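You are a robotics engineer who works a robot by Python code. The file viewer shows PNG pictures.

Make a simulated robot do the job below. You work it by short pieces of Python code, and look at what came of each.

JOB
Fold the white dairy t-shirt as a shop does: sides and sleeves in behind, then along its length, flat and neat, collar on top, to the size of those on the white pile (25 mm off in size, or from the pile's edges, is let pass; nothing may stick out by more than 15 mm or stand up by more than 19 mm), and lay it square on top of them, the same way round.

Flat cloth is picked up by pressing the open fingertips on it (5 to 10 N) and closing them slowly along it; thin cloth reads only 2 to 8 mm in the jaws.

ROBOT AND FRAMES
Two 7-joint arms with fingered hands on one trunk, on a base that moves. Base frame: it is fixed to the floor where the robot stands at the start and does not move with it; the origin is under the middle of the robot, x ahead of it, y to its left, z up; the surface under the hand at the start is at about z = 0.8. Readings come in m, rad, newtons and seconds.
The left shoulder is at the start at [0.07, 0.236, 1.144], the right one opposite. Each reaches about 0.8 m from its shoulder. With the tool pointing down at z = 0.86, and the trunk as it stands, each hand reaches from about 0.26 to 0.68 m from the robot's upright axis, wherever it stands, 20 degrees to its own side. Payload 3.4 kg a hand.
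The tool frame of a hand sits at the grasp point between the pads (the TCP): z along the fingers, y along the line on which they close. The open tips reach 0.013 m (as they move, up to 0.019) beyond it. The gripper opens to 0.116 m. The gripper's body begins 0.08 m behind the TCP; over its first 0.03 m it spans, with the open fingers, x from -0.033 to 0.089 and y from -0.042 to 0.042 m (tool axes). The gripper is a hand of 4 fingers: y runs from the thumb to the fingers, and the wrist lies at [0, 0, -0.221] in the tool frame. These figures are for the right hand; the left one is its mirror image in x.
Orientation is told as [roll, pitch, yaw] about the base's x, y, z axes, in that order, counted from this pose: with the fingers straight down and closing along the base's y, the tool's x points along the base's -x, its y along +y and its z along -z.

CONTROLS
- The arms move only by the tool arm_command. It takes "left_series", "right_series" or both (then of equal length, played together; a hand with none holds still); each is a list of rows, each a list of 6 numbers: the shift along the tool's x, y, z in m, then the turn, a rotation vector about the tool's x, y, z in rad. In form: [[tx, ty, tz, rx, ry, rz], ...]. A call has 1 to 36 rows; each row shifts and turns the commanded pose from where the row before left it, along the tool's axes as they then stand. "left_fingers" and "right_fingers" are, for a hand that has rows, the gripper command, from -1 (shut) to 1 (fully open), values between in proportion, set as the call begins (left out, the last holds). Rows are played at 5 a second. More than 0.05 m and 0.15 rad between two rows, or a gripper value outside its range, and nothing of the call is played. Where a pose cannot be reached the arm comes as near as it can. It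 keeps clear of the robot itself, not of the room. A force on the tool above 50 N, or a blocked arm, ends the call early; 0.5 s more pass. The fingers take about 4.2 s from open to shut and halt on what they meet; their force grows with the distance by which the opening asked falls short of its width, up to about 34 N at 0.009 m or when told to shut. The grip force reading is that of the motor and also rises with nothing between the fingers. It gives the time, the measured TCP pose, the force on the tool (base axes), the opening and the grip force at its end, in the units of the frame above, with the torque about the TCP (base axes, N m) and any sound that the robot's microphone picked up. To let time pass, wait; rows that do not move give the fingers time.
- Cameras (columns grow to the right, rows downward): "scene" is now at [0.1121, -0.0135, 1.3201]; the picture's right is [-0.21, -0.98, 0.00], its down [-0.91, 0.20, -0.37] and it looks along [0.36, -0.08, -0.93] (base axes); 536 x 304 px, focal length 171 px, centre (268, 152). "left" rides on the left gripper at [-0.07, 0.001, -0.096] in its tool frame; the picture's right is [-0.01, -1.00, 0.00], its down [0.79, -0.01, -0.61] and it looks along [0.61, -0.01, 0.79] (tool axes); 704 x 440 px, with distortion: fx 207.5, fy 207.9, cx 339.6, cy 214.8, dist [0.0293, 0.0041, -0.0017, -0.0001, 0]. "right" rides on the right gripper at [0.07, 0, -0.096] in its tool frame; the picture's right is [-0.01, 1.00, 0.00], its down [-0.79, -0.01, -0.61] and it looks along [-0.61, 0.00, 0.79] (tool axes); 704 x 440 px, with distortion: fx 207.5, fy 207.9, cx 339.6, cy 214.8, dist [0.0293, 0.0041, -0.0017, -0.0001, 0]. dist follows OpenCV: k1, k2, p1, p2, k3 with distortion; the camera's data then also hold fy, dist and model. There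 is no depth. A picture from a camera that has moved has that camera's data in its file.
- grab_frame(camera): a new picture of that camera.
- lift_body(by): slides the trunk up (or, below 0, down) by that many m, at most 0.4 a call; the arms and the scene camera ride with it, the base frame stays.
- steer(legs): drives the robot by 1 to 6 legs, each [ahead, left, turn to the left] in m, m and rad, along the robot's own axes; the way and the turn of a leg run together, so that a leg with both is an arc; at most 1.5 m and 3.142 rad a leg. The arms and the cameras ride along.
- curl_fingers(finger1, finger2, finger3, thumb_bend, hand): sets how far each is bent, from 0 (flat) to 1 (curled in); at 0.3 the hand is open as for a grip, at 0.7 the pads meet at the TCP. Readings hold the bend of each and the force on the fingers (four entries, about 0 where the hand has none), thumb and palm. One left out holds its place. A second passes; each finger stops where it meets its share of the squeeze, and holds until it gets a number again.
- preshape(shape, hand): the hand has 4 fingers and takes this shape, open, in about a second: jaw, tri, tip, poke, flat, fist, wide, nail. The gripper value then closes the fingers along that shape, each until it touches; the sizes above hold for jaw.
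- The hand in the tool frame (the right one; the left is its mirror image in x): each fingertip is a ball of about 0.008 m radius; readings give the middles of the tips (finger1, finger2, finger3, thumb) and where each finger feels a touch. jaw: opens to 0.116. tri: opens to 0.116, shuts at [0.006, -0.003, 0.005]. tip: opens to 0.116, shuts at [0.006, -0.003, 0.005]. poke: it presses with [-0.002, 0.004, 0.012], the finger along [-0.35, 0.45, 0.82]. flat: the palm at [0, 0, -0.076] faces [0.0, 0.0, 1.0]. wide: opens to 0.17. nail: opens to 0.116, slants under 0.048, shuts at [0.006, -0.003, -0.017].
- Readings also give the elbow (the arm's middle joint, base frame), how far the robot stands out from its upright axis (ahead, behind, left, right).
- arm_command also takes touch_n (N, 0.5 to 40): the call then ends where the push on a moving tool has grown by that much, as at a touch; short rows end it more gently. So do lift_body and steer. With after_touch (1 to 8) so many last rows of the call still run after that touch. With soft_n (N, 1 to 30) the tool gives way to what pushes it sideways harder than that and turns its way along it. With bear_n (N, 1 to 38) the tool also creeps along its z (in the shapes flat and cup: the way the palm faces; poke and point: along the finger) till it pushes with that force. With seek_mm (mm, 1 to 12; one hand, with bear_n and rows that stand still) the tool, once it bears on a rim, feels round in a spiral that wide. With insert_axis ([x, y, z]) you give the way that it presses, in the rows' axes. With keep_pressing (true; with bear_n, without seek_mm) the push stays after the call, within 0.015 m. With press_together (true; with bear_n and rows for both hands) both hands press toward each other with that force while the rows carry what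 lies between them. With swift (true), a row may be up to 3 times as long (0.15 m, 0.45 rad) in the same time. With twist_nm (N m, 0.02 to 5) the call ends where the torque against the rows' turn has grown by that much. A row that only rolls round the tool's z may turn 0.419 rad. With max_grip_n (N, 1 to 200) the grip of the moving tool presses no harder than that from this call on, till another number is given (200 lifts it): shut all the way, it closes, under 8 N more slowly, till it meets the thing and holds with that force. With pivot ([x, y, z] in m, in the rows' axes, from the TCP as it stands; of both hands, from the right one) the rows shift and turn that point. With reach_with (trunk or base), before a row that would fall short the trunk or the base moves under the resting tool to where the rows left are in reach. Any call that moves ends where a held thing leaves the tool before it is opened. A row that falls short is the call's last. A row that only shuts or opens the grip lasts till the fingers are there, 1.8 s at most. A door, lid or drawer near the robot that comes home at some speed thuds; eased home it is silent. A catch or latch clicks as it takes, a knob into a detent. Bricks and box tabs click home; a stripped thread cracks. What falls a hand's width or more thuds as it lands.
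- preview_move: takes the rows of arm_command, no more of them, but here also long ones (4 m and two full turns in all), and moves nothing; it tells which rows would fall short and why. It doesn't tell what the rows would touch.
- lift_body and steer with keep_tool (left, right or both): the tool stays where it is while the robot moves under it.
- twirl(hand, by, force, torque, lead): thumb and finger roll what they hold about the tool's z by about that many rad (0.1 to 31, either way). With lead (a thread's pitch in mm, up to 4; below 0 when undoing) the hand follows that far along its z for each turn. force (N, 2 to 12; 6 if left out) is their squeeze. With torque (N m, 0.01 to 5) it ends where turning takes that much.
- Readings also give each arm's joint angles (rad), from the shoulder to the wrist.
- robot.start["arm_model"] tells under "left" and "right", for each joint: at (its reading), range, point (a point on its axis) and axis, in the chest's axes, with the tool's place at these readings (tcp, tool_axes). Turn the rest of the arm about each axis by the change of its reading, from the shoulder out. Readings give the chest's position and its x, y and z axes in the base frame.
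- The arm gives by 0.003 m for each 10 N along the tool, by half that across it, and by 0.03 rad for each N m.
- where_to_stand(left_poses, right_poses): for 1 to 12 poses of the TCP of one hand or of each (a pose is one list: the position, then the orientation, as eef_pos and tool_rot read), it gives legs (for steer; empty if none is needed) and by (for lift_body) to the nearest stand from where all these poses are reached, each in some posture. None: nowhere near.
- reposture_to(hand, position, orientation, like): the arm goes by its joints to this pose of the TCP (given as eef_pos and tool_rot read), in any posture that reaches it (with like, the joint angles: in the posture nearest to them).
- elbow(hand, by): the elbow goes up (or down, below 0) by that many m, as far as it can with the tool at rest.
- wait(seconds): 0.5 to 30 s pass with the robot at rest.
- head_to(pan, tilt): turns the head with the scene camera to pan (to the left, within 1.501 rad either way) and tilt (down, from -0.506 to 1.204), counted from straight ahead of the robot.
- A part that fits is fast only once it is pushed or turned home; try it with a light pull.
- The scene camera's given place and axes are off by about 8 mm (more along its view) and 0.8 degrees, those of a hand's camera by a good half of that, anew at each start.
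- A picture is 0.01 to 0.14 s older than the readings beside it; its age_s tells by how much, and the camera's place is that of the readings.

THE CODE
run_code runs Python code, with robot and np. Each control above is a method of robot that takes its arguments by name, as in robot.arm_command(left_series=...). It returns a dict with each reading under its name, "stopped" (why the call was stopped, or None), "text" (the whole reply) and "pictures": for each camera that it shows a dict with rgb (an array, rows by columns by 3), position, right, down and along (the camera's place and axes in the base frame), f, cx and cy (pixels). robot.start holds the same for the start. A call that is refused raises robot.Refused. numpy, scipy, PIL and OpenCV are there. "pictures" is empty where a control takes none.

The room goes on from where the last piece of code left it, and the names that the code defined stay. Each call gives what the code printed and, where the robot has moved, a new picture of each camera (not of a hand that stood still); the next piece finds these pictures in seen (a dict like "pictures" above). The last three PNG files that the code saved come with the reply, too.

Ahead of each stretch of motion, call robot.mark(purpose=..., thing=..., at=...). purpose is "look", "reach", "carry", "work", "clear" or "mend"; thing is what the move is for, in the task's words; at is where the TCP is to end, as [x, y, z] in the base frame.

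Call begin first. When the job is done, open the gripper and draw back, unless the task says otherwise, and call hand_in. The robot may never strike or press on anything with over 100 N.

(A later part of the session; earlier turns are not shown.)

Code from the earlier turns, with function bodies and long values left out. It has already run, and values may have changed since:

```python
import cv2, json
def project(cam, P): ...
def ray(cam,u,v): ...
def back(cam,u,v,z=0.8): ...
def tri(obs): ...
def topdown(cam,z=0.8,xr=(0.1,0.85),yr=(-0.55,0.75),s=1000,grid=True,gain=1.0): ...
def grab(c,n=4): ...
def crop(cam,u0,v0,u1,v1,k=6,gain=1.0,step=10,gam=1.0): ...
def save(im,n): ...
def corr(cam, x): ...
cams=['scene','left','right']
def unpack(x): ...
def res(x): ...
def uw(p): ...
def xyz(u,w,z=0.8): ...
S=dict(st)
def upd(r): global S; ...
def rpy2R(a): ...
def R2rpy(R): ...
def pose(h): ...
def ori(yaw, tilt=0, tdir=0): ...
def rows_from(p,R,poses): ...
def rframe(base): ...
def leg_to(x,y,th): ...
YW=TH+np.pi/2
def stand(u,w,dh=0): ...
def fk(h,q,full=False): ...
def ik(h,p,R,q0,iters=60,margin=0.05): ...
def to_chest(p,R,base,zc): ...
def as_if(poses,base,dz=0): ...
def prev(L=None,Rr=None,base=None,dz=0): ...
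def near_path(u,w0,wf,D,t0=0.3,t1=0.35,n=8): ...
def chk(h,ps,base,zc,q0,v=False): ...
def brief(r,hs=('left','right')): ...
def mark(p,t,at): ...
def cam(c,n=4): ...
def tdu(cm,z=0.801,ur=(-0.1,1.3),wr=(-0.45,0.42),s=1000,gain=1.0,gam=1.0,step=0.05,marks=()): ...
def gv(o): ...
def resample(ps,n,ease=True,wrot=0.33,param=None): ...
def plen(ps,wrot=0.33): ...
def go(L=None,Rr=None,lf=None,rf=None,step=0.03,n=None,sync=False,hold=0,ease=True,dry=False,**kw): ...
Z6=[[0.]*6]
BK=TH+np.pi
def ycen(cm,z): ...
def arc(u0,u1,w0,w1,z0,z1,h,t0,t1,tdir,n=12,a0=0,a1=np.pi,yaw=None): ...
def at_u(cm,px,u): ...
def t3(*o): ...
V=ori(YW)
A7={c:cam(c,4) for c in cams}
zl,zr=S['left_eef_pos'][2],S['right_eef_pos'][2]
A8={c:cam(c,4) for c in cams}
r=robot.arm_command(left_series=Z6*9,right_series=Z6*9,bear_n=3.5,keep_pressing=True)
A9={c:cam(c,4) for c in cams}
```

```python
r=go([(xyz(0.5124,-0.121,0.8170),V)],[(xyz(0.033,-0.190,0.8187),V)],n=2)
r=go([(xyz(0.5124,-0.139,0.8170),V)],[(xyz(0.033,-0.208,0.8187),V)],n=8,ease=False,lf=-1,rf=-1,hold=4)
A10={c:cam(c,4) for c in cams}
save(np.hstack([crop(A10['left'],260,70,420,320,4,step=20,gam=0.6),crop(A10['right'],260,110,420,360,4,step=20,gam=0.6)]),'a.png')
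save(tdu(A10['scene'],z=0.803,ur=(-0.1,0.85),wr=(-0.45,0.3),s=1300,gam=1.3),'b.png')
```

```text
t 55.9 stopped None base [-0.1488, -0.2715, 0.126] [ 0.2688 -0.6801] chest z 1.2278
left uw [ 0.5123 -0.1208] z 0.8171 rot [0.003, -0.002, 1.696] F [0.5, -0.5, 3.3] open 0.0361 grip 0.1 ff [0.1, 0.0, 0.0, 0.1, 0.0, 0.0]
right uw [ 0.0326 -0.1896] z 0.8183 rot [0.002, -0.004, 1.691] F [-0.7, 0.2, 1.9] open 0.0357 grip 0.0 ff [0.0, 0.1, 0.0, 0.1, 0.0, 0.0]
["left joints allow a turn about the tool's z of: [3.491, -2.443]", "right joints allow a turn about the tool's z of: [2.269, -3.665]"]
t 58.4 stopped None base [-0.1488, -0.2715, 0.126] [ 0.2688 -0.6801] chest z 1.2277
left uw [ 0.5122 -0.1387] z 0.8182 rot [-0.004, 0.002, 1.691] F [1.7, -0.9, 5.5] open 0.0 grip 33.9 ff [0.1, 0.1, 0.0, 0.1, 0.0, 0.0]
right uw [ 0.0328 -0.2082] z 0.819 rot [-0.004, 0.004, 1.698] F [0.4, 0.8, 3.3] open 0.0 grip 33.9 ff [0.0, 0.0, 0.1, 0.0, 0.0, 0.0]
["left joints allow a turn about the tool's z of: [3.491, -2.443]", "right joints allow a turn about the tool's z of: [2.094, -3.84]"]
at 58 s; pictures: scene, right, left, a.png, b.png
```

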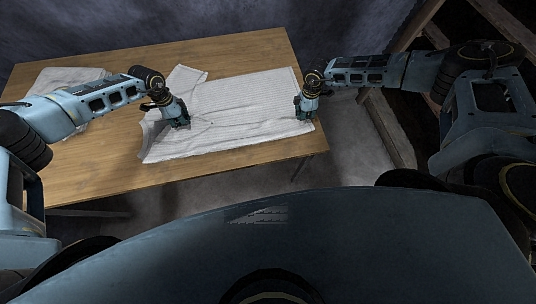

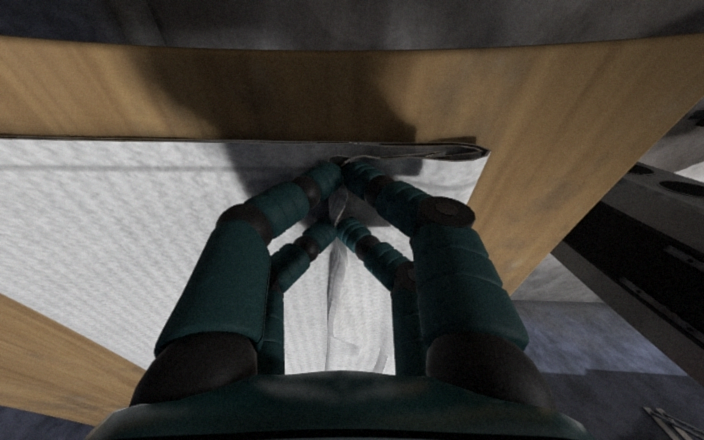

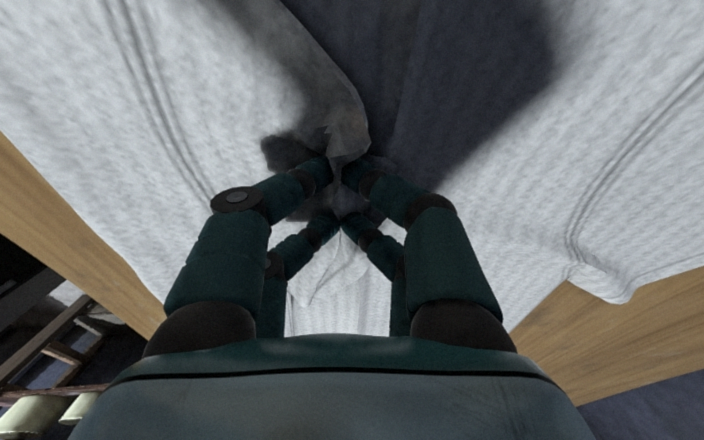

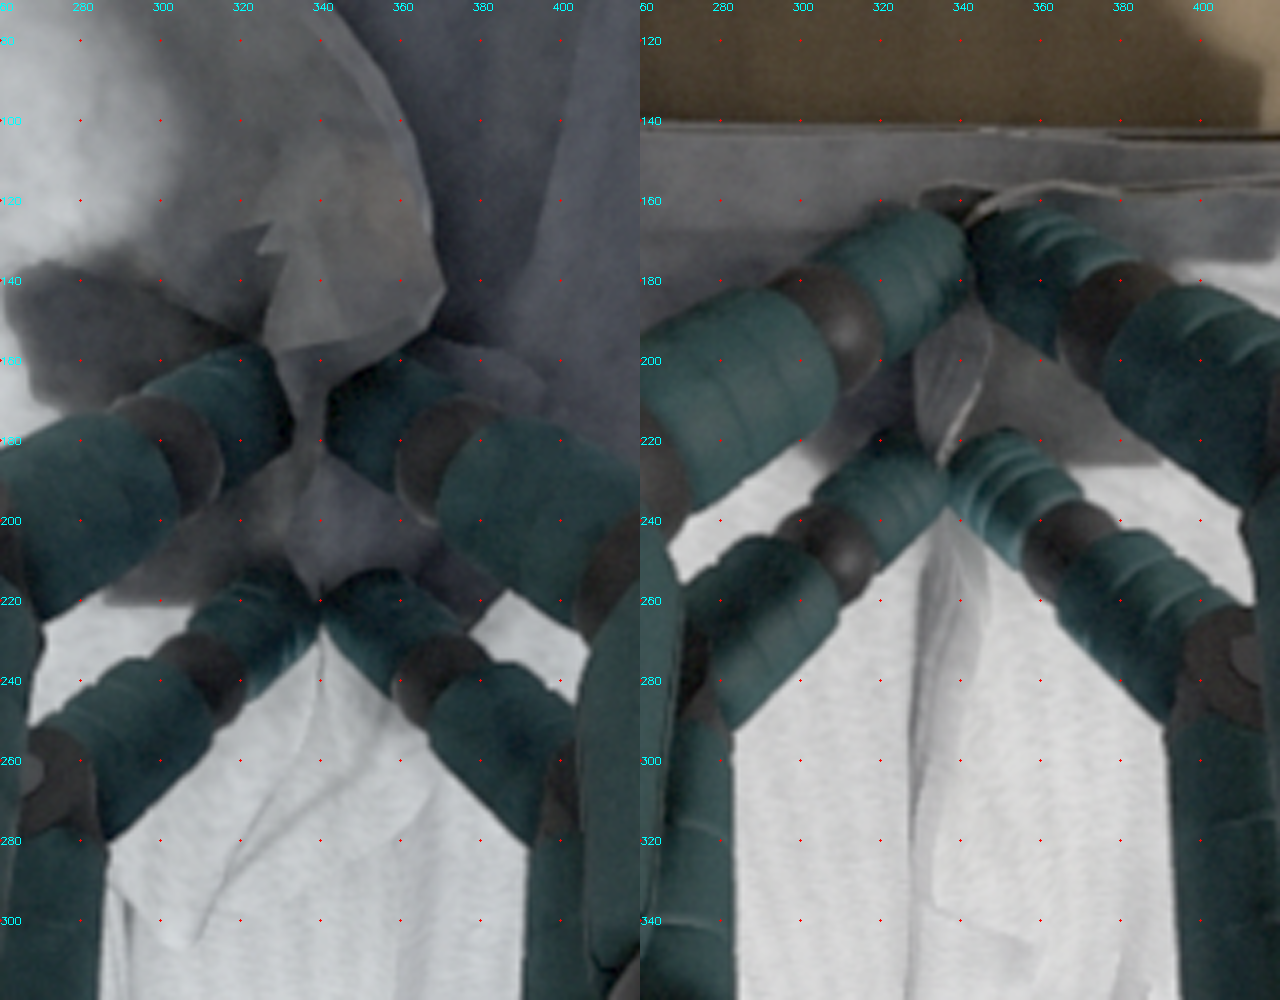

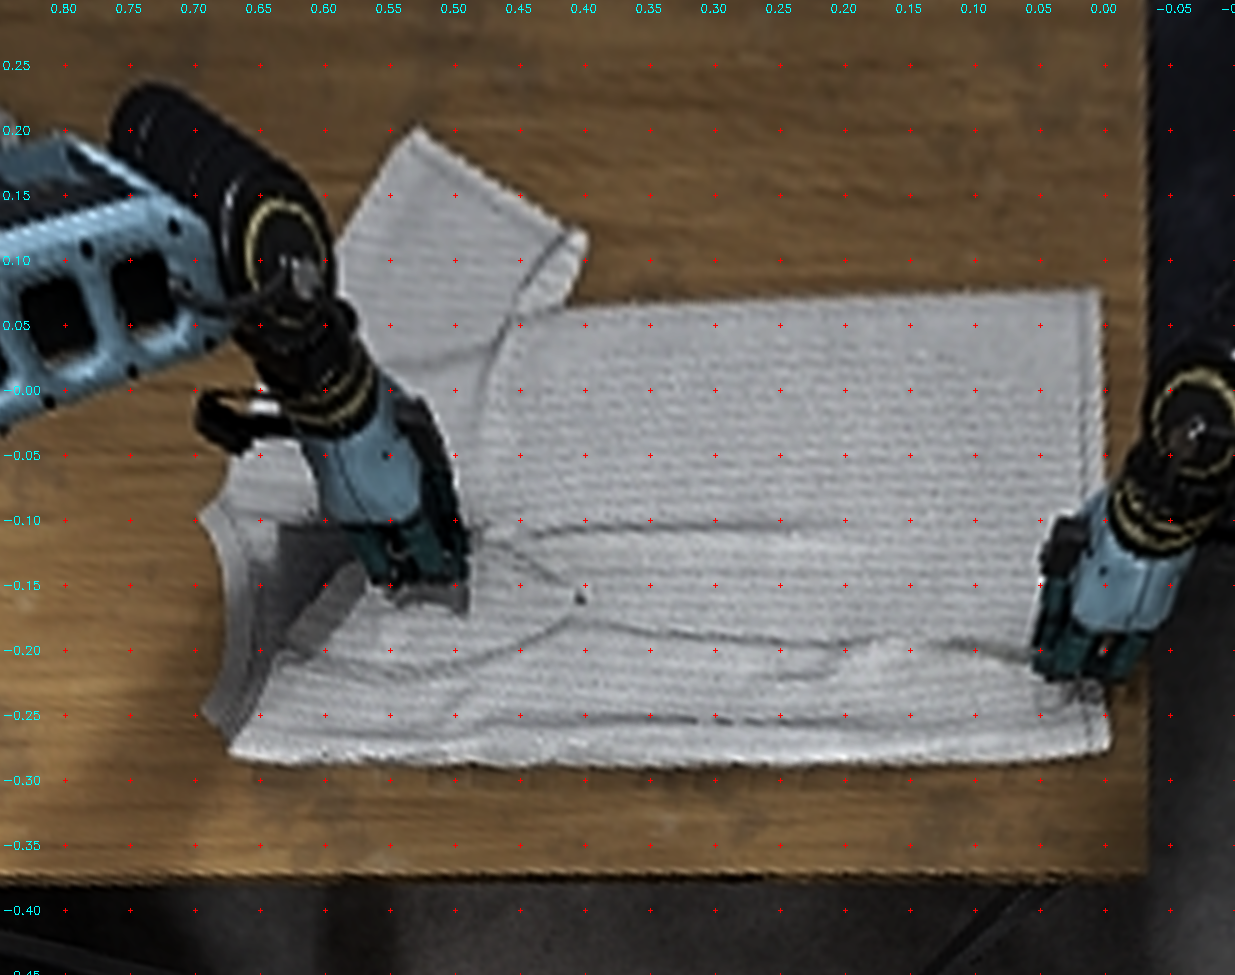

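```python
r=go([(xyz(0.5122,-0.146,0.848),V)],[(xyz(0.033,-0.215,0.842),V)],n=4)
A11={c:cam(c,4) for c in cams}
save(np.hstack([crop(A11['left'],220,40,480,340,3,step=20,gam=0.6),crop(A11['right'],260,90,440,390,3,step=20,gam=0.6)]),'a.png')
save(tdu(A11['scene'],z=0.803,ur=(-0.1,0.85),wr=(-0.45,0.3),s=1300,gam=1.3),'b.png')
```

```text
t 59.7 stopped None base [-0.1488, -0.2715, 0.126] [ 0.2688 -0.6801] chest z 1.2277
left uw [ 0.5124 -0.1466] z 0.8458 rot [-0.002, 0.0, 1.689] F [0.4, -0.7, -0.2] open 0.0 grip 33.9 ff [0.0, 0.0, 0.0, 0.0, 0.1, 0.0]
right uw [ 0.0331 -0.2141] z 0.8407 rot [0.003, 0.002, 1.691] F [-0.3, 0.2, 0.0] open 0.0 grip 33.7 ff [0.1, 0.0, 0.0, 0.0, 0.0, 0.2]
["left joints allow a turn about the tool's z of: [3.491, -2.269]", "right joints allow a turn about the tool's z of: [2.094, -3.84]"]
at 60 s; pictures: scene, right, left, a.png, b.png
```

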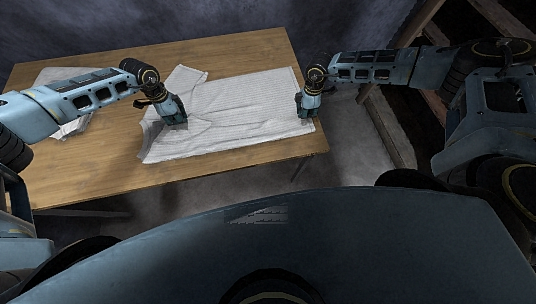

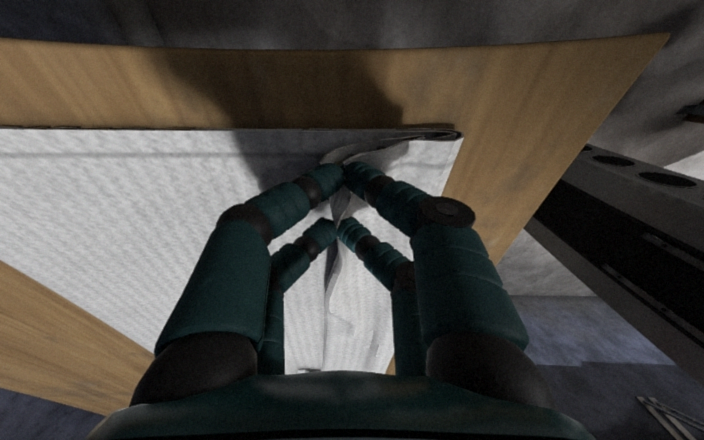

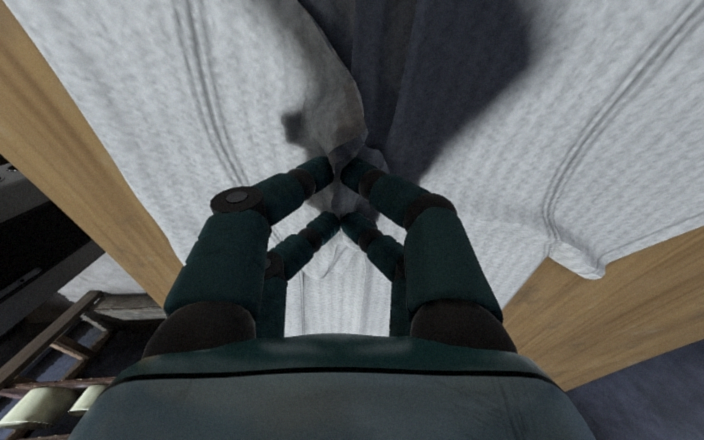

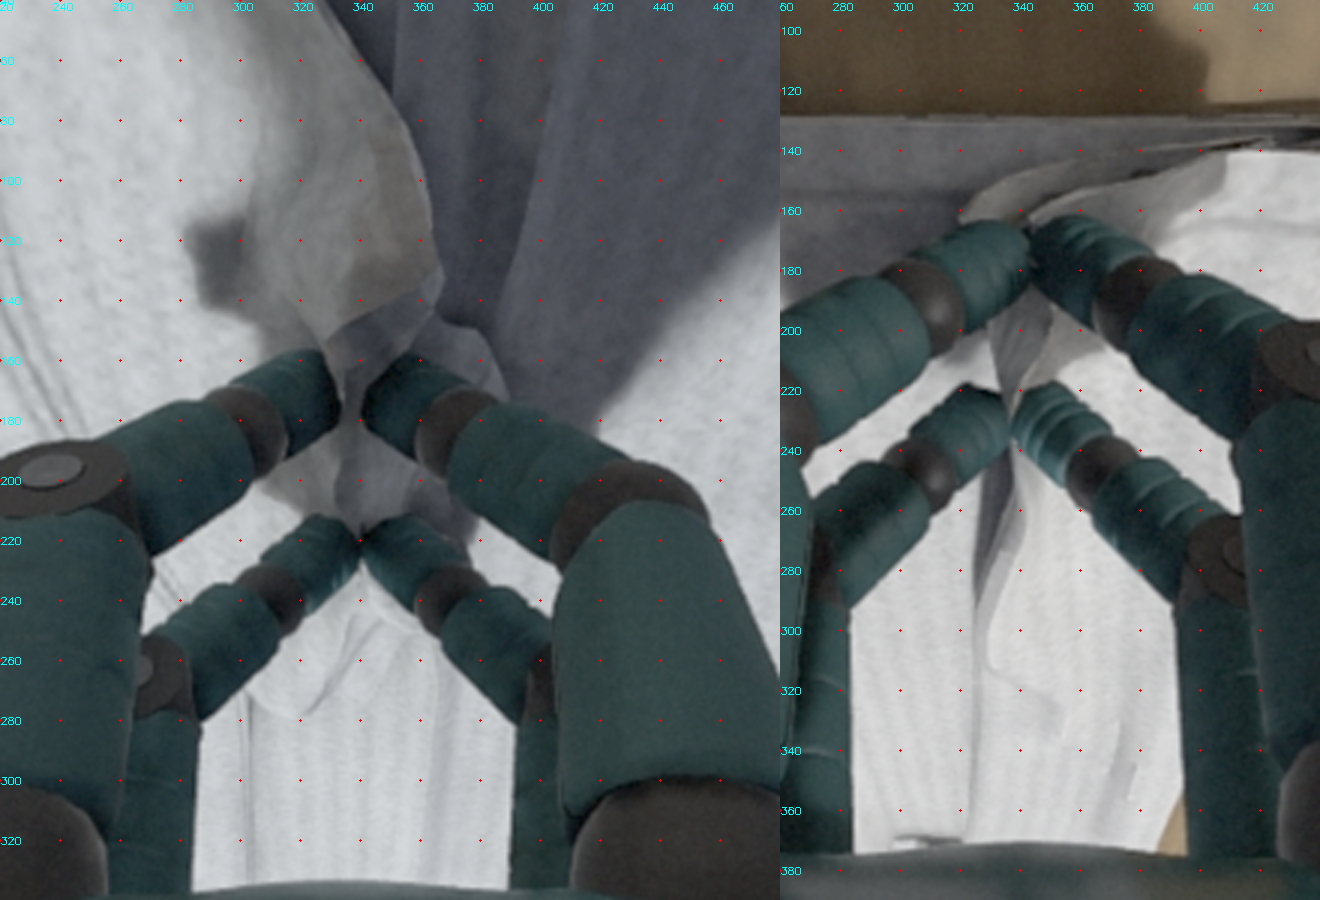

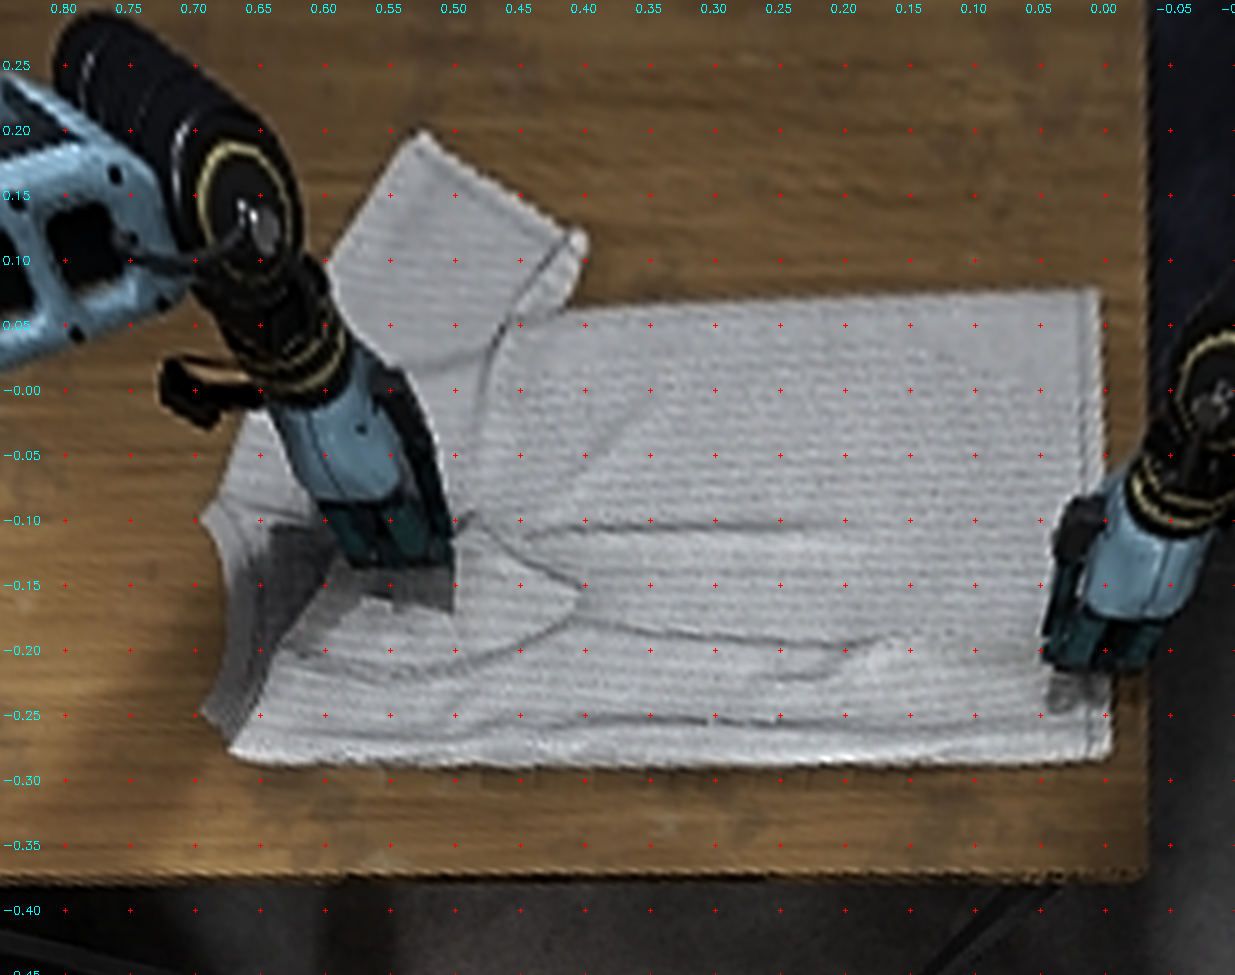

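```python
def enh(im,lo=None):
    g=cv2.cvtColor(im,cv2.COLOR_RGB2GRAY); g=cv2.createCLAHE(4.0,(4,4)).apply(g); return cv2.cvtColor(g,cv2.COLOR_GRAY2RGB)
def enhc(cm):
    c=dict(cm); c['rgb']=enh(cm['rgb']); return c
A11['left']=cam('left',10)
save(np.vstack([crop(enhc(A['left']),200,0,704,340,2,step=40) for A in (A10,A11)]),'a.png')
save(np.vstack([crop(enhc(A['scene']),130,55,330,170,5,step=20) for A in (A10,A11)]),'b.png')
print(S['left_fingertips'])
```

```text
[[-0.0194, 0.0075, 0.0058], [0.0189, 0.0055, 0.0051], [0.0196, -0.0108, 0.0062], [-0.0176, -0.0072, 0.0046]]
at 60 s; pictures: a.png, b.png
```

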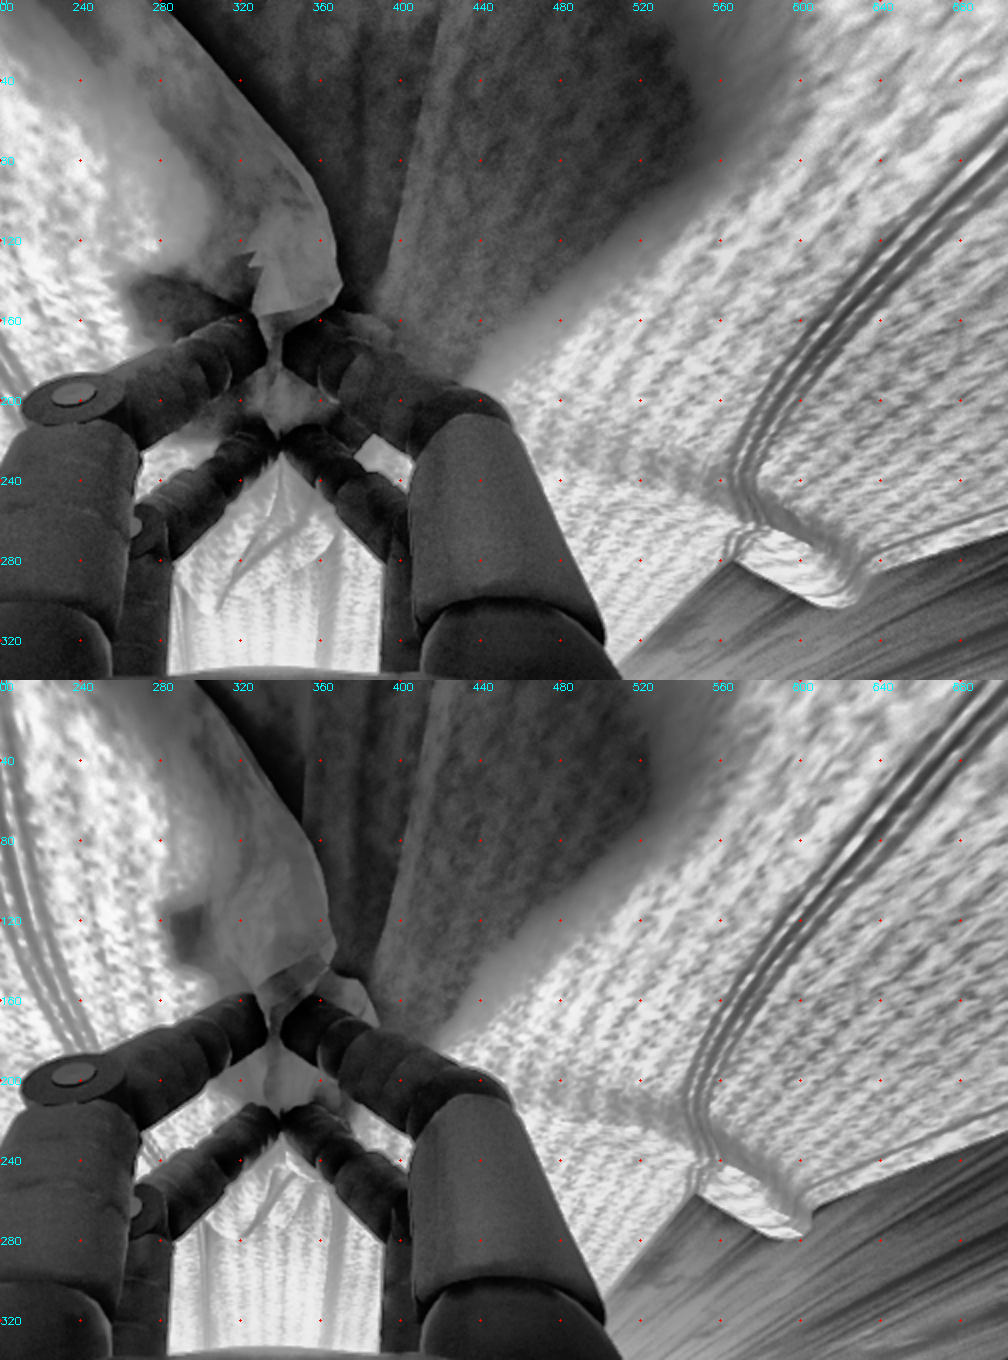

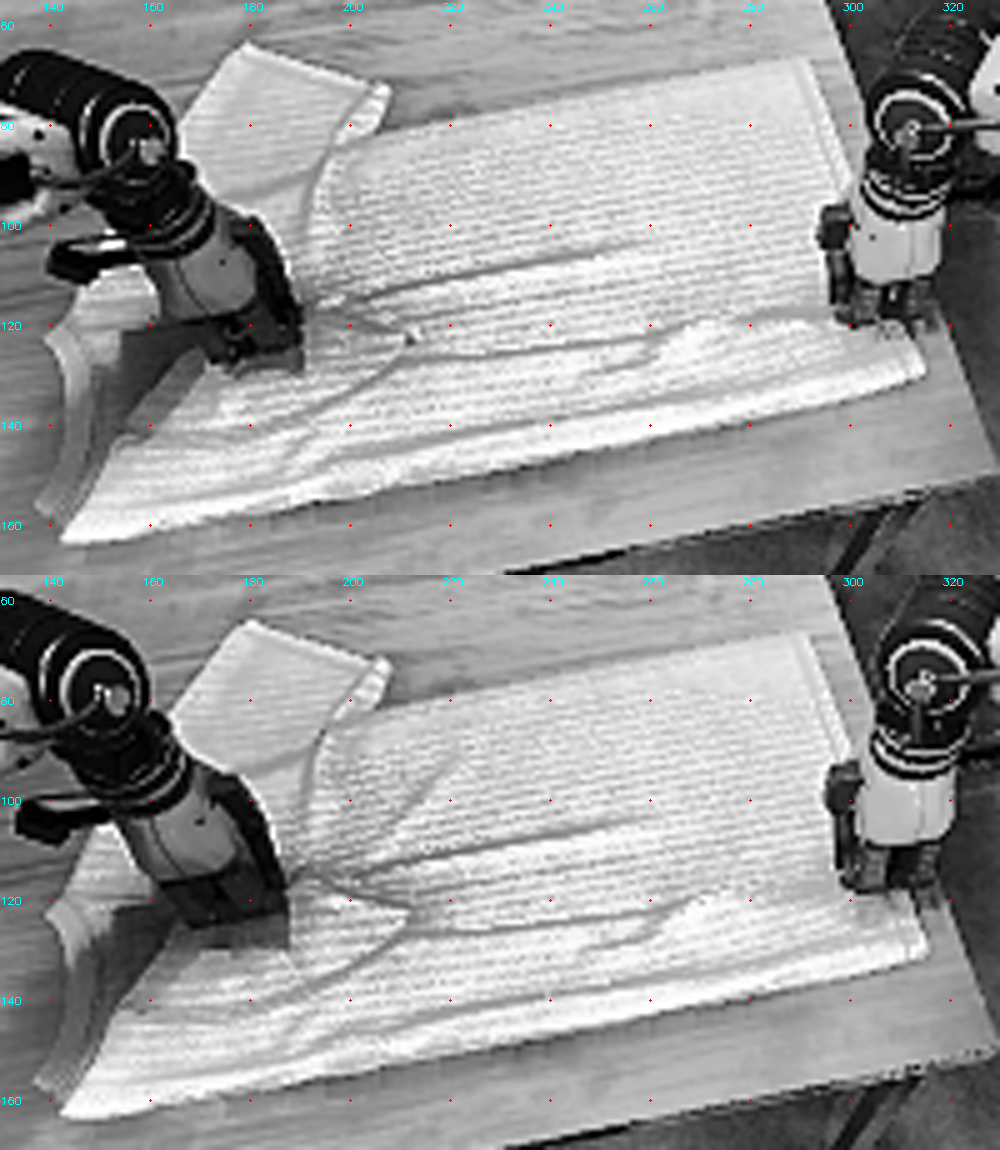

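```python
r=go([(xyz(0.5122,-0.160,0.878),V)],[(xyz(0.033,-0.223,0.855),V)],n=4)
A12={c:cam(c,5) for c in cams}
save(crop(enhc(A12['left']),100,0,704,340,2,step=40),'a.png')
save(tdu(A12['scene'],z=0.803,ur=(-0.1,0.85),wr=(-0.45,0.3),s=1300,gam=1.3),'b.png')
```

```text
t 61.3 stopped None base [-0.1488, -0.2715, 0.126] [ 0.2688 -0.6801] chest z 1.2277
left uw [ 0.5124 -0.1602] z 0.8783 rot [0.0, 0.0, 1.689] F [0.6, -0.9, -0.2] open 0.0 grip 34.2 ff [0.1, 0.0, 0.1, 0.0, 0.0, 0.0]
right uw [ 0.0334 -0.2234] z 0.8553 rot [0.003, 0.002, 1.691] F [-0.3, -0.1, -0.3] open 0.0 grip 33.8 ff [0.1, 0.0, 0.1, 0.0, 0.0, 0.0]
["left joints allow a turn about the tool's z of: [3.665, -2.269]", "right joints allow a turn about the tool's z of: [2.094, -3.84]"]
at 61 s; pictures: scene, right, left, a.png, b.png
```

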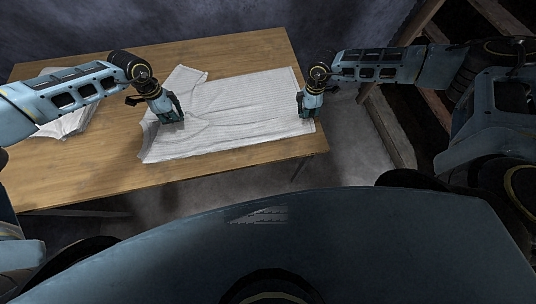

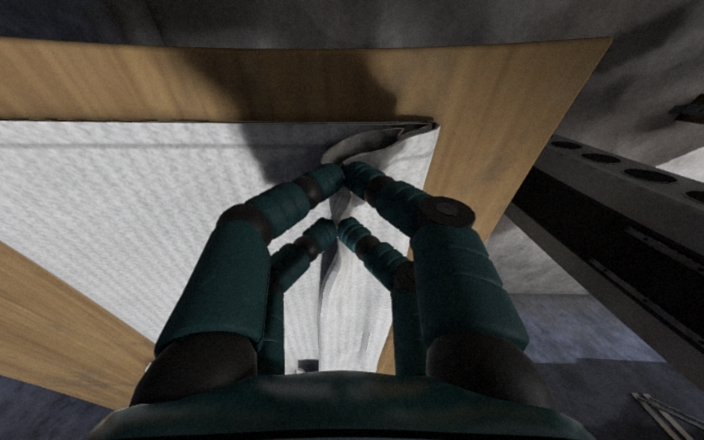

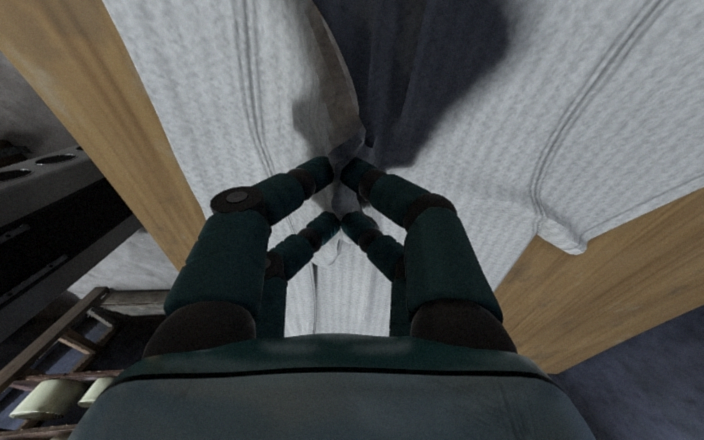

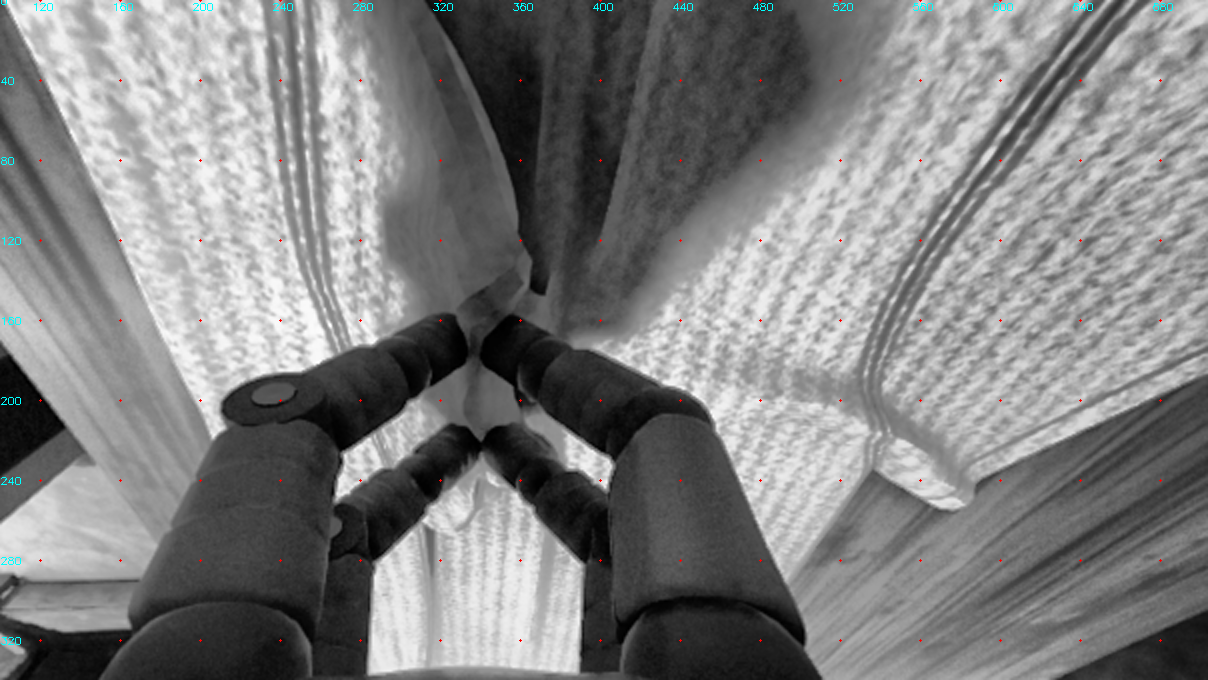

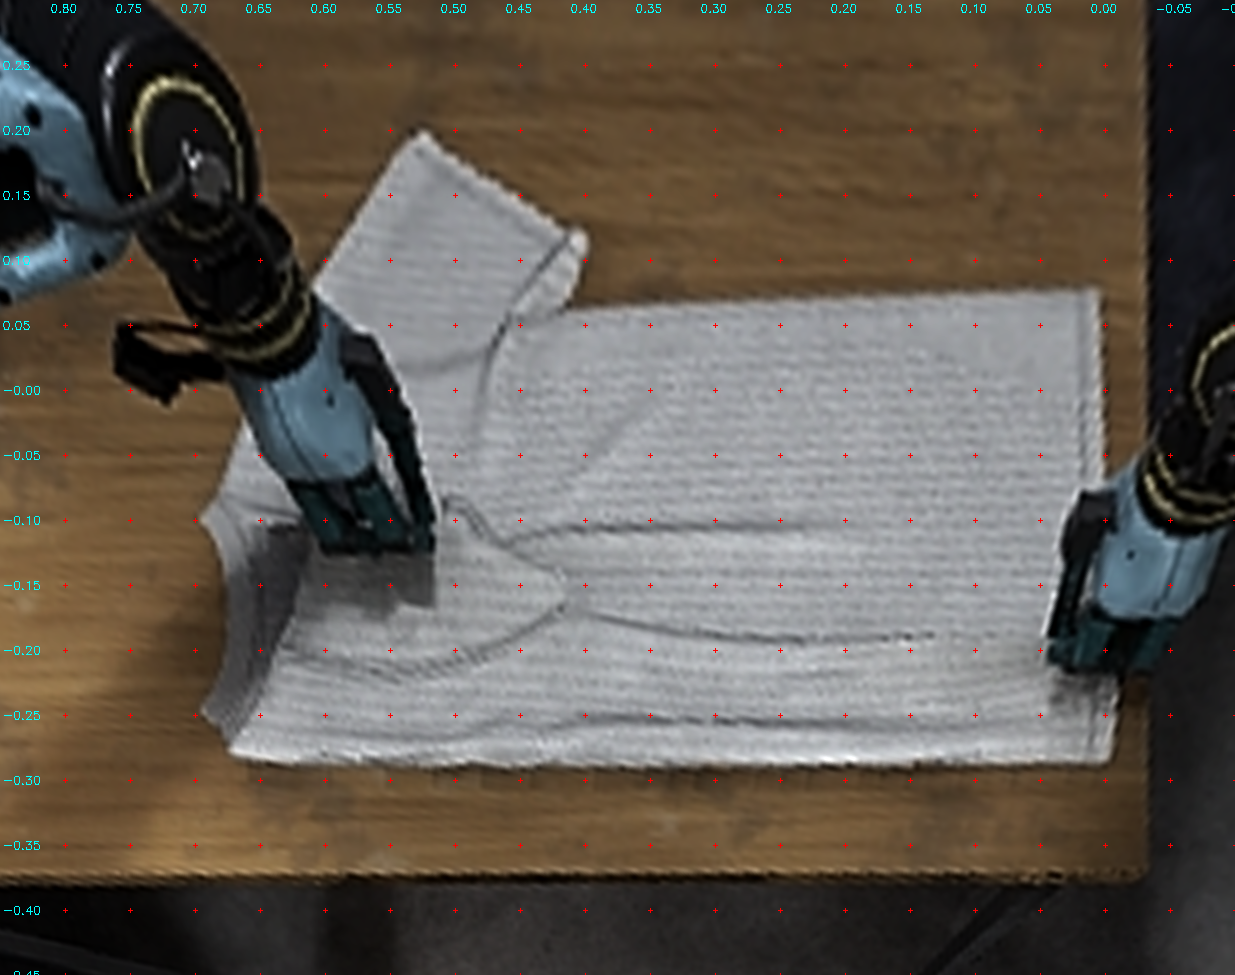

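```python
def P_(u,w,z,t=0,td=None,yaw=None): return (xyz(u,w,z),ori(YW if yaw is None else yaw,t,BK if td is None else td))
uL,uR=0.5135,0.031
Lp=[P_(uL,-0.20,0.922,0.04),P_(uL,-0.25,0.947,0.08),P_(uL,-0.30,0.950,0.12),P_(uL,-0.35,0.932,0.16),P_(uL,-0.39,0.900,0.2)]
Rp=[P_(uR,-0.243,0.868),P_(uR,-0.265,0.875),P_(uR,-0.295,0.872),P_(uR,-0.325,0.857),P_(uR,-0.344,0.836)]
L2=[P_(uL,-0.35,0.915,0.17),P_(uL,-0.31,0.921,0.13),P_(uL,-0.265,0.912,0.09),P_(uL,-0.222,0.885,0.05),P_(uL,-0.197,0.85,0.02),P_(uL,-0.188,0.826)]
R2=[P_(uR,-0.328,0.842),P_(uR,-0.311,0.845),P_(uR,-0.297,0.843),P_(uR,-0.284,0.837),P_(uR,-0.276,0.830),P_(uR,-0.272,0.824)]
r=go(Lp+L2,Rp+R2,step=0.022,sync=True,dry=True)
if 'every row' in r['text']:
    mark('mend','near fold of the white dairy t-shirt',L2[-1][0])
    r=go(Lp,Rp,step=0.024,sync=True)
    B1=cam('scene',2)
    r=go(L2,R2,step=0.022,sync=True)
    A13={c:cam(c,4) for c in cams}
    save(tdu(B1,z=0.803,ur=(-0.1,0.85),wr=(-0.45,0.3),s=1000,gam=1.3),'a.png')
    save(tdu(A13['scene'],z=0.803,ur=(-0.1,0.85),wr=(-0.45,0.3),s=1300,gam=1.3),'b.png')
```

```text
24 every row is in reach
t 64.3 stopped None base [-0.1488, -0.2715, 0.126] [ 0.2688 -0.6801] chest z 1.2292
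left uw [ 0.5133 -0.39  ] z 0.9009 rot [0.204, 0.002, 1.695] F [0.8, -0.3, 1.3] open 0.0 grip 34.2 ff [0.0, 0.0, 0.0, 0.0, 0.0, 0.0]
right uw [ 0.0308 -0.3442] z 0.8355 rot [-0.005, -0.005, 1.691] F [-0.4, 0.2, 0.5] open 0.0 grip 34.2 ff [0.0, 0.1, 0.1, 0.0, 0.0, 0.1]
["left joints allow a turn about the tool's z of: [4.014, -1.92]", "right joints allow a turn about the tool's z of: [1.92, -4.189]"]
t 67.5 stopped None base [-0.1488, -0.2715, 0.126] [ 0.2688 -0.6801] chest z 1.2302
left uw [ 0.5128 -0.1885] z 0.8262 rot [0.003, 0.003, 1.695] F [-0.1, -1.0, 1.3] open 0.0 grip 33.9 ff [0.0, 0.1, 0.1, 0.1, 0.0, 0.0]
right uw [ 0.0311 -0.2724] z 0.824 rot [-0.003, 0.003, 1.693] F [-0.9, 0.2, 1.8] open 0.0 grip 33.7 ff [0.1, 0.0, 0.0, 0.0, 0.0, 0.0]
["left joints allow a turn about the tool's z of: [3.665, -2.269]", "right joints allow a turn about the tool's z of: [1.92, -4.014]"]
at 68 s; pictures: scene, right, left, a.png, b.png
```

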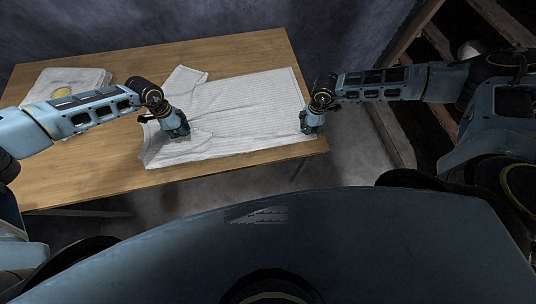

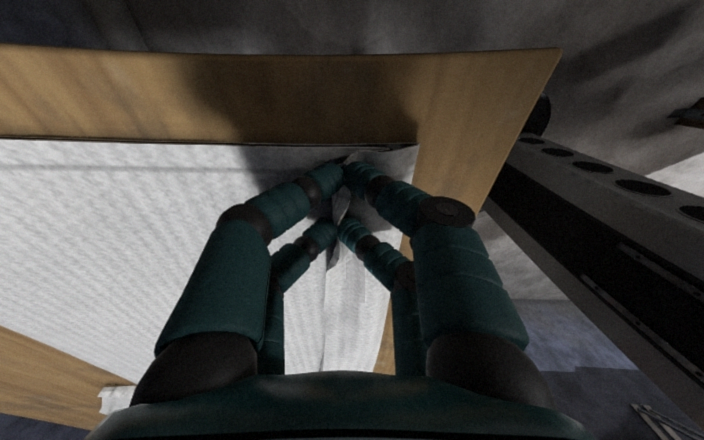

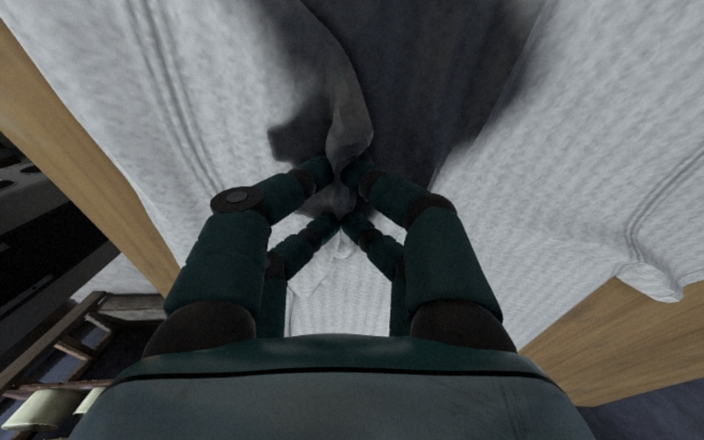

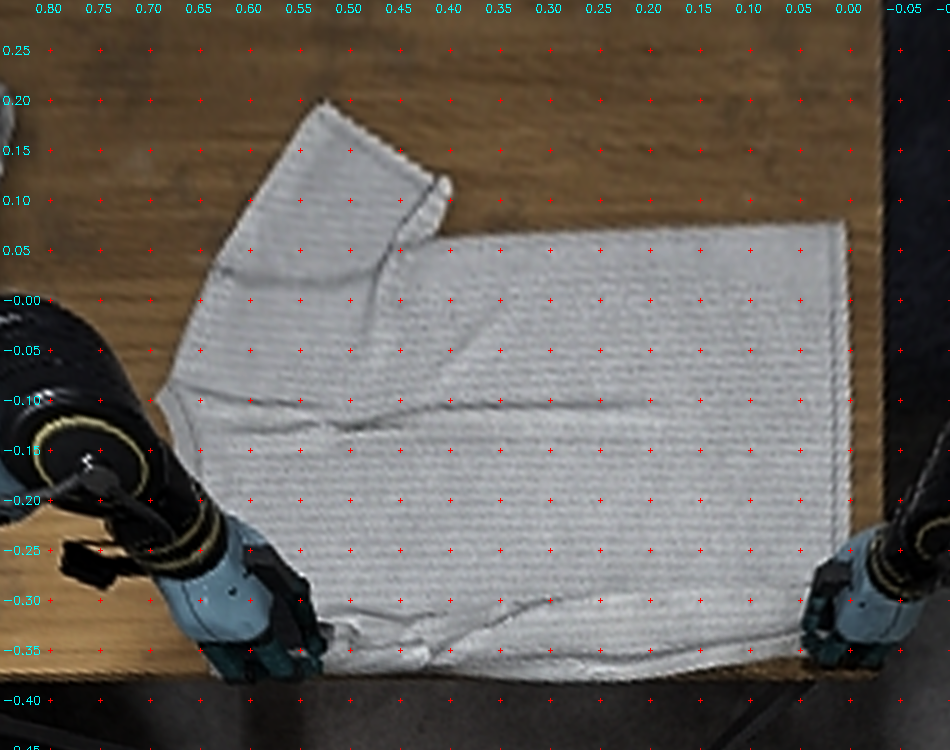

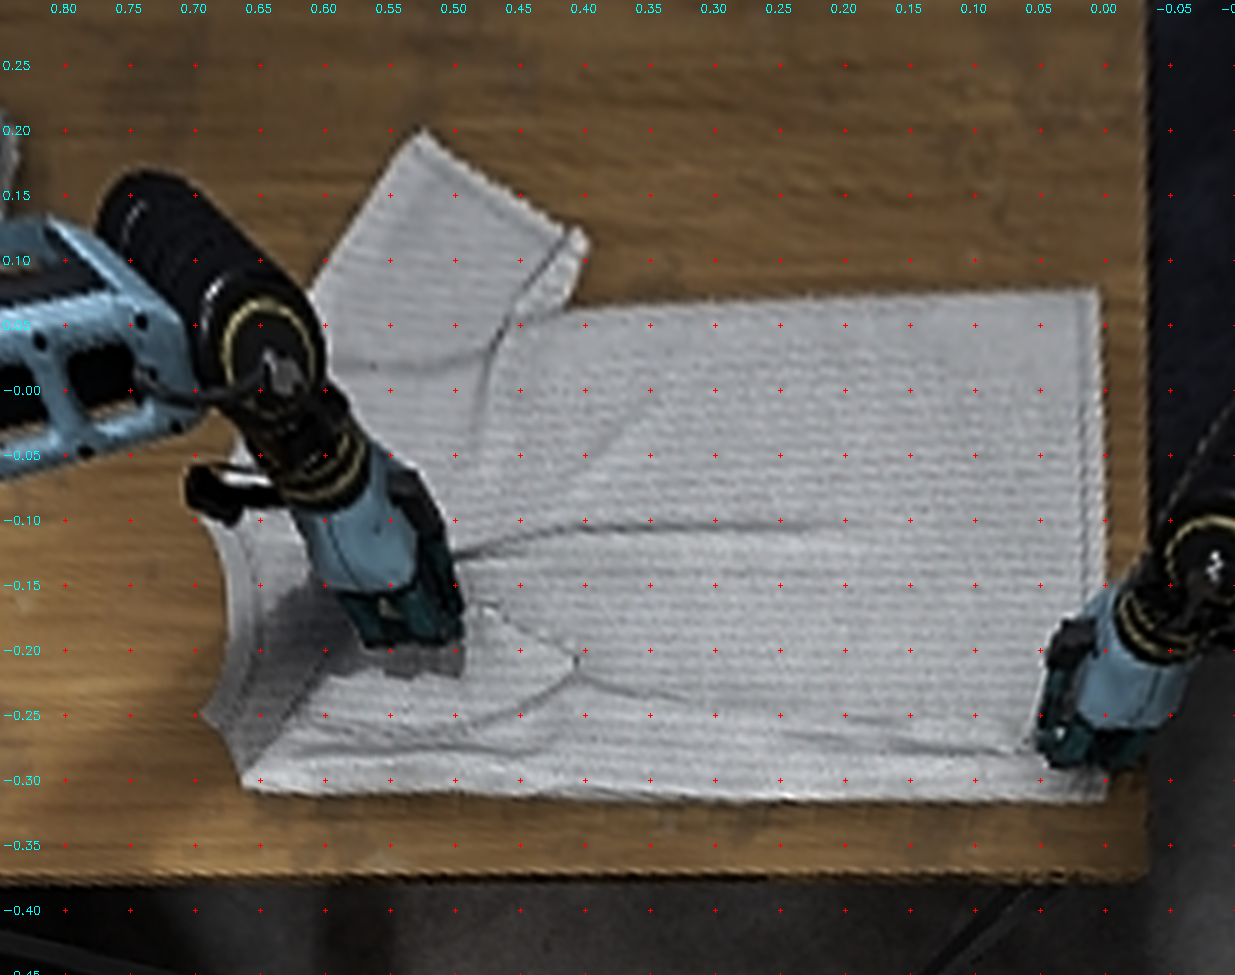

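```python
r=go([P_(0.5128,-0.1885,0.8178)],[P_(0.031,-0.2724,0.8198)],n=3)
def spread(dl,dr,nl,nr,n,lf,rf,bear,**kw):
    # dl,dr: shift along tool y
    Ls=[[0,dl/nl if i<nl else 0.,0,0,0,0] for i in range(n)]; Rs=[[0,dr/nr if i<nr else 0.,0,0,0,0] for i in range(n)]
    r=robot.arm_command(left_series=Ls,right_series=Rs,left_fingers=lf,right_fingers=rf,bear_n=bear,**kw); brief(r); return r
r=spread(-0.037,-0.020,14,8,15,gv(0.075),gv(0.040),3)
A14={c:cam(c,3) for c in cams}
mark('clear','near side of the white dairy t-shirt',xyz(0.515,-0.13,0.90))
pl,pr=uw(S['left_eef_pos']),uw(S['right_eef_pos'])
r=go([P_(pl[0],pl[1],0.85),P_(0.518,-0.12,0.90)],[P_(pr[0],pr[1],0.85),P_(0.03,-0.21,0.90)],n=6,sync=True)
A15={c:cam(c,4) for c in cams}
save(tdu(A15['scene'],z=0.803,ur=(-0.1,0.85),wr=(-0.45,0.3),s=1300,gam=1.3),'b.png')
save(np.hstack([crop(A15['left'],180,0,440,340,3,step=20,gam=0.8),crop(A15['right'],300,80,500,420,3,step=20,gam=0.9)]),'a.png')
```

```text
t 69.0 stopped None base [-0.1488, -0.2715, 0.126] [ 0.2688 -0.6801] chest z 1.2303
left uw [ 0.513  -0.1883] z 0.8189 rot [-0.005, -0.003, 1.686] F [-0.2, -0.3, 5.7] open 0.0 grip 34.5 ff [0.1, 0.0, 0.0, 0.0, 0.0, 0.0]
right uw [ 0.0315 -0.2726] z 0.821 rot [0.007, 0.002, 1.691] F [-0.4, -0.3, 4.0] open 0.0 grip 34.2 ff [0.0, 0.1, 0.0, 0.0, 0.0, 0.1]
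["left joints allow a turn about the tool's z of: [3.665, -2.269]", "right joints allow a turn about the tool's z of: [1.92, -4.014]"]
t 72.7 stopped None base [-0.1488, -0.2715, 0.126] [ 0.2688 -0.6801] chest z 1.2301
left uw [ 0.5124 -0.1521] z 0.8159 rot [-0.002, -0.004, 1.684] F [-1.5, -1.0, 2.7] open 0.0735 grip 0.1 ff [0.0, 0.1, 0.0, 0.0, 0.0, 0.0]
right uw [ 0.0313 -0.2527] z 0.8193 rot [0.009, 0.002, 1.691] F [-1.2, -0.1, 2.3] open 0.0389 grip 0.1 ff [0.0, 0.1, 0.1, 0.0, 0.1, 0.1]
t 74.6 stopped None base [-0.1488, -0.2715, 0.126] [ 0.2688 -0.6801] chest z 1.2301
left uw [ 0.5183 -0.1194] z 0.8988 rot [-0.002, -0.003, 1.693] F [0.1, -0.8, 0.1] open 0.0766 grip 0.0 ff [0.0, 0.0, 0.1, 0.0, 0.0, 0.0]
right uw [ 0.0297 -0.2101] z 0.8995 rot [-0.007, -0.005, 1.691] F [-0.6, 0.0, -0.2] open 0.0391 grip 0.0 ff [0.0, 0.0, 0.0, 0.1, 0.1, 0.0]
["left joints allow a turn about the tool's z of: [3.491, -2.443]", "right joints allow a turn about the tool's z of: [2.094, -3.84]"]
at 75 s; pictures: scene, right, left, b.png, a.png
```

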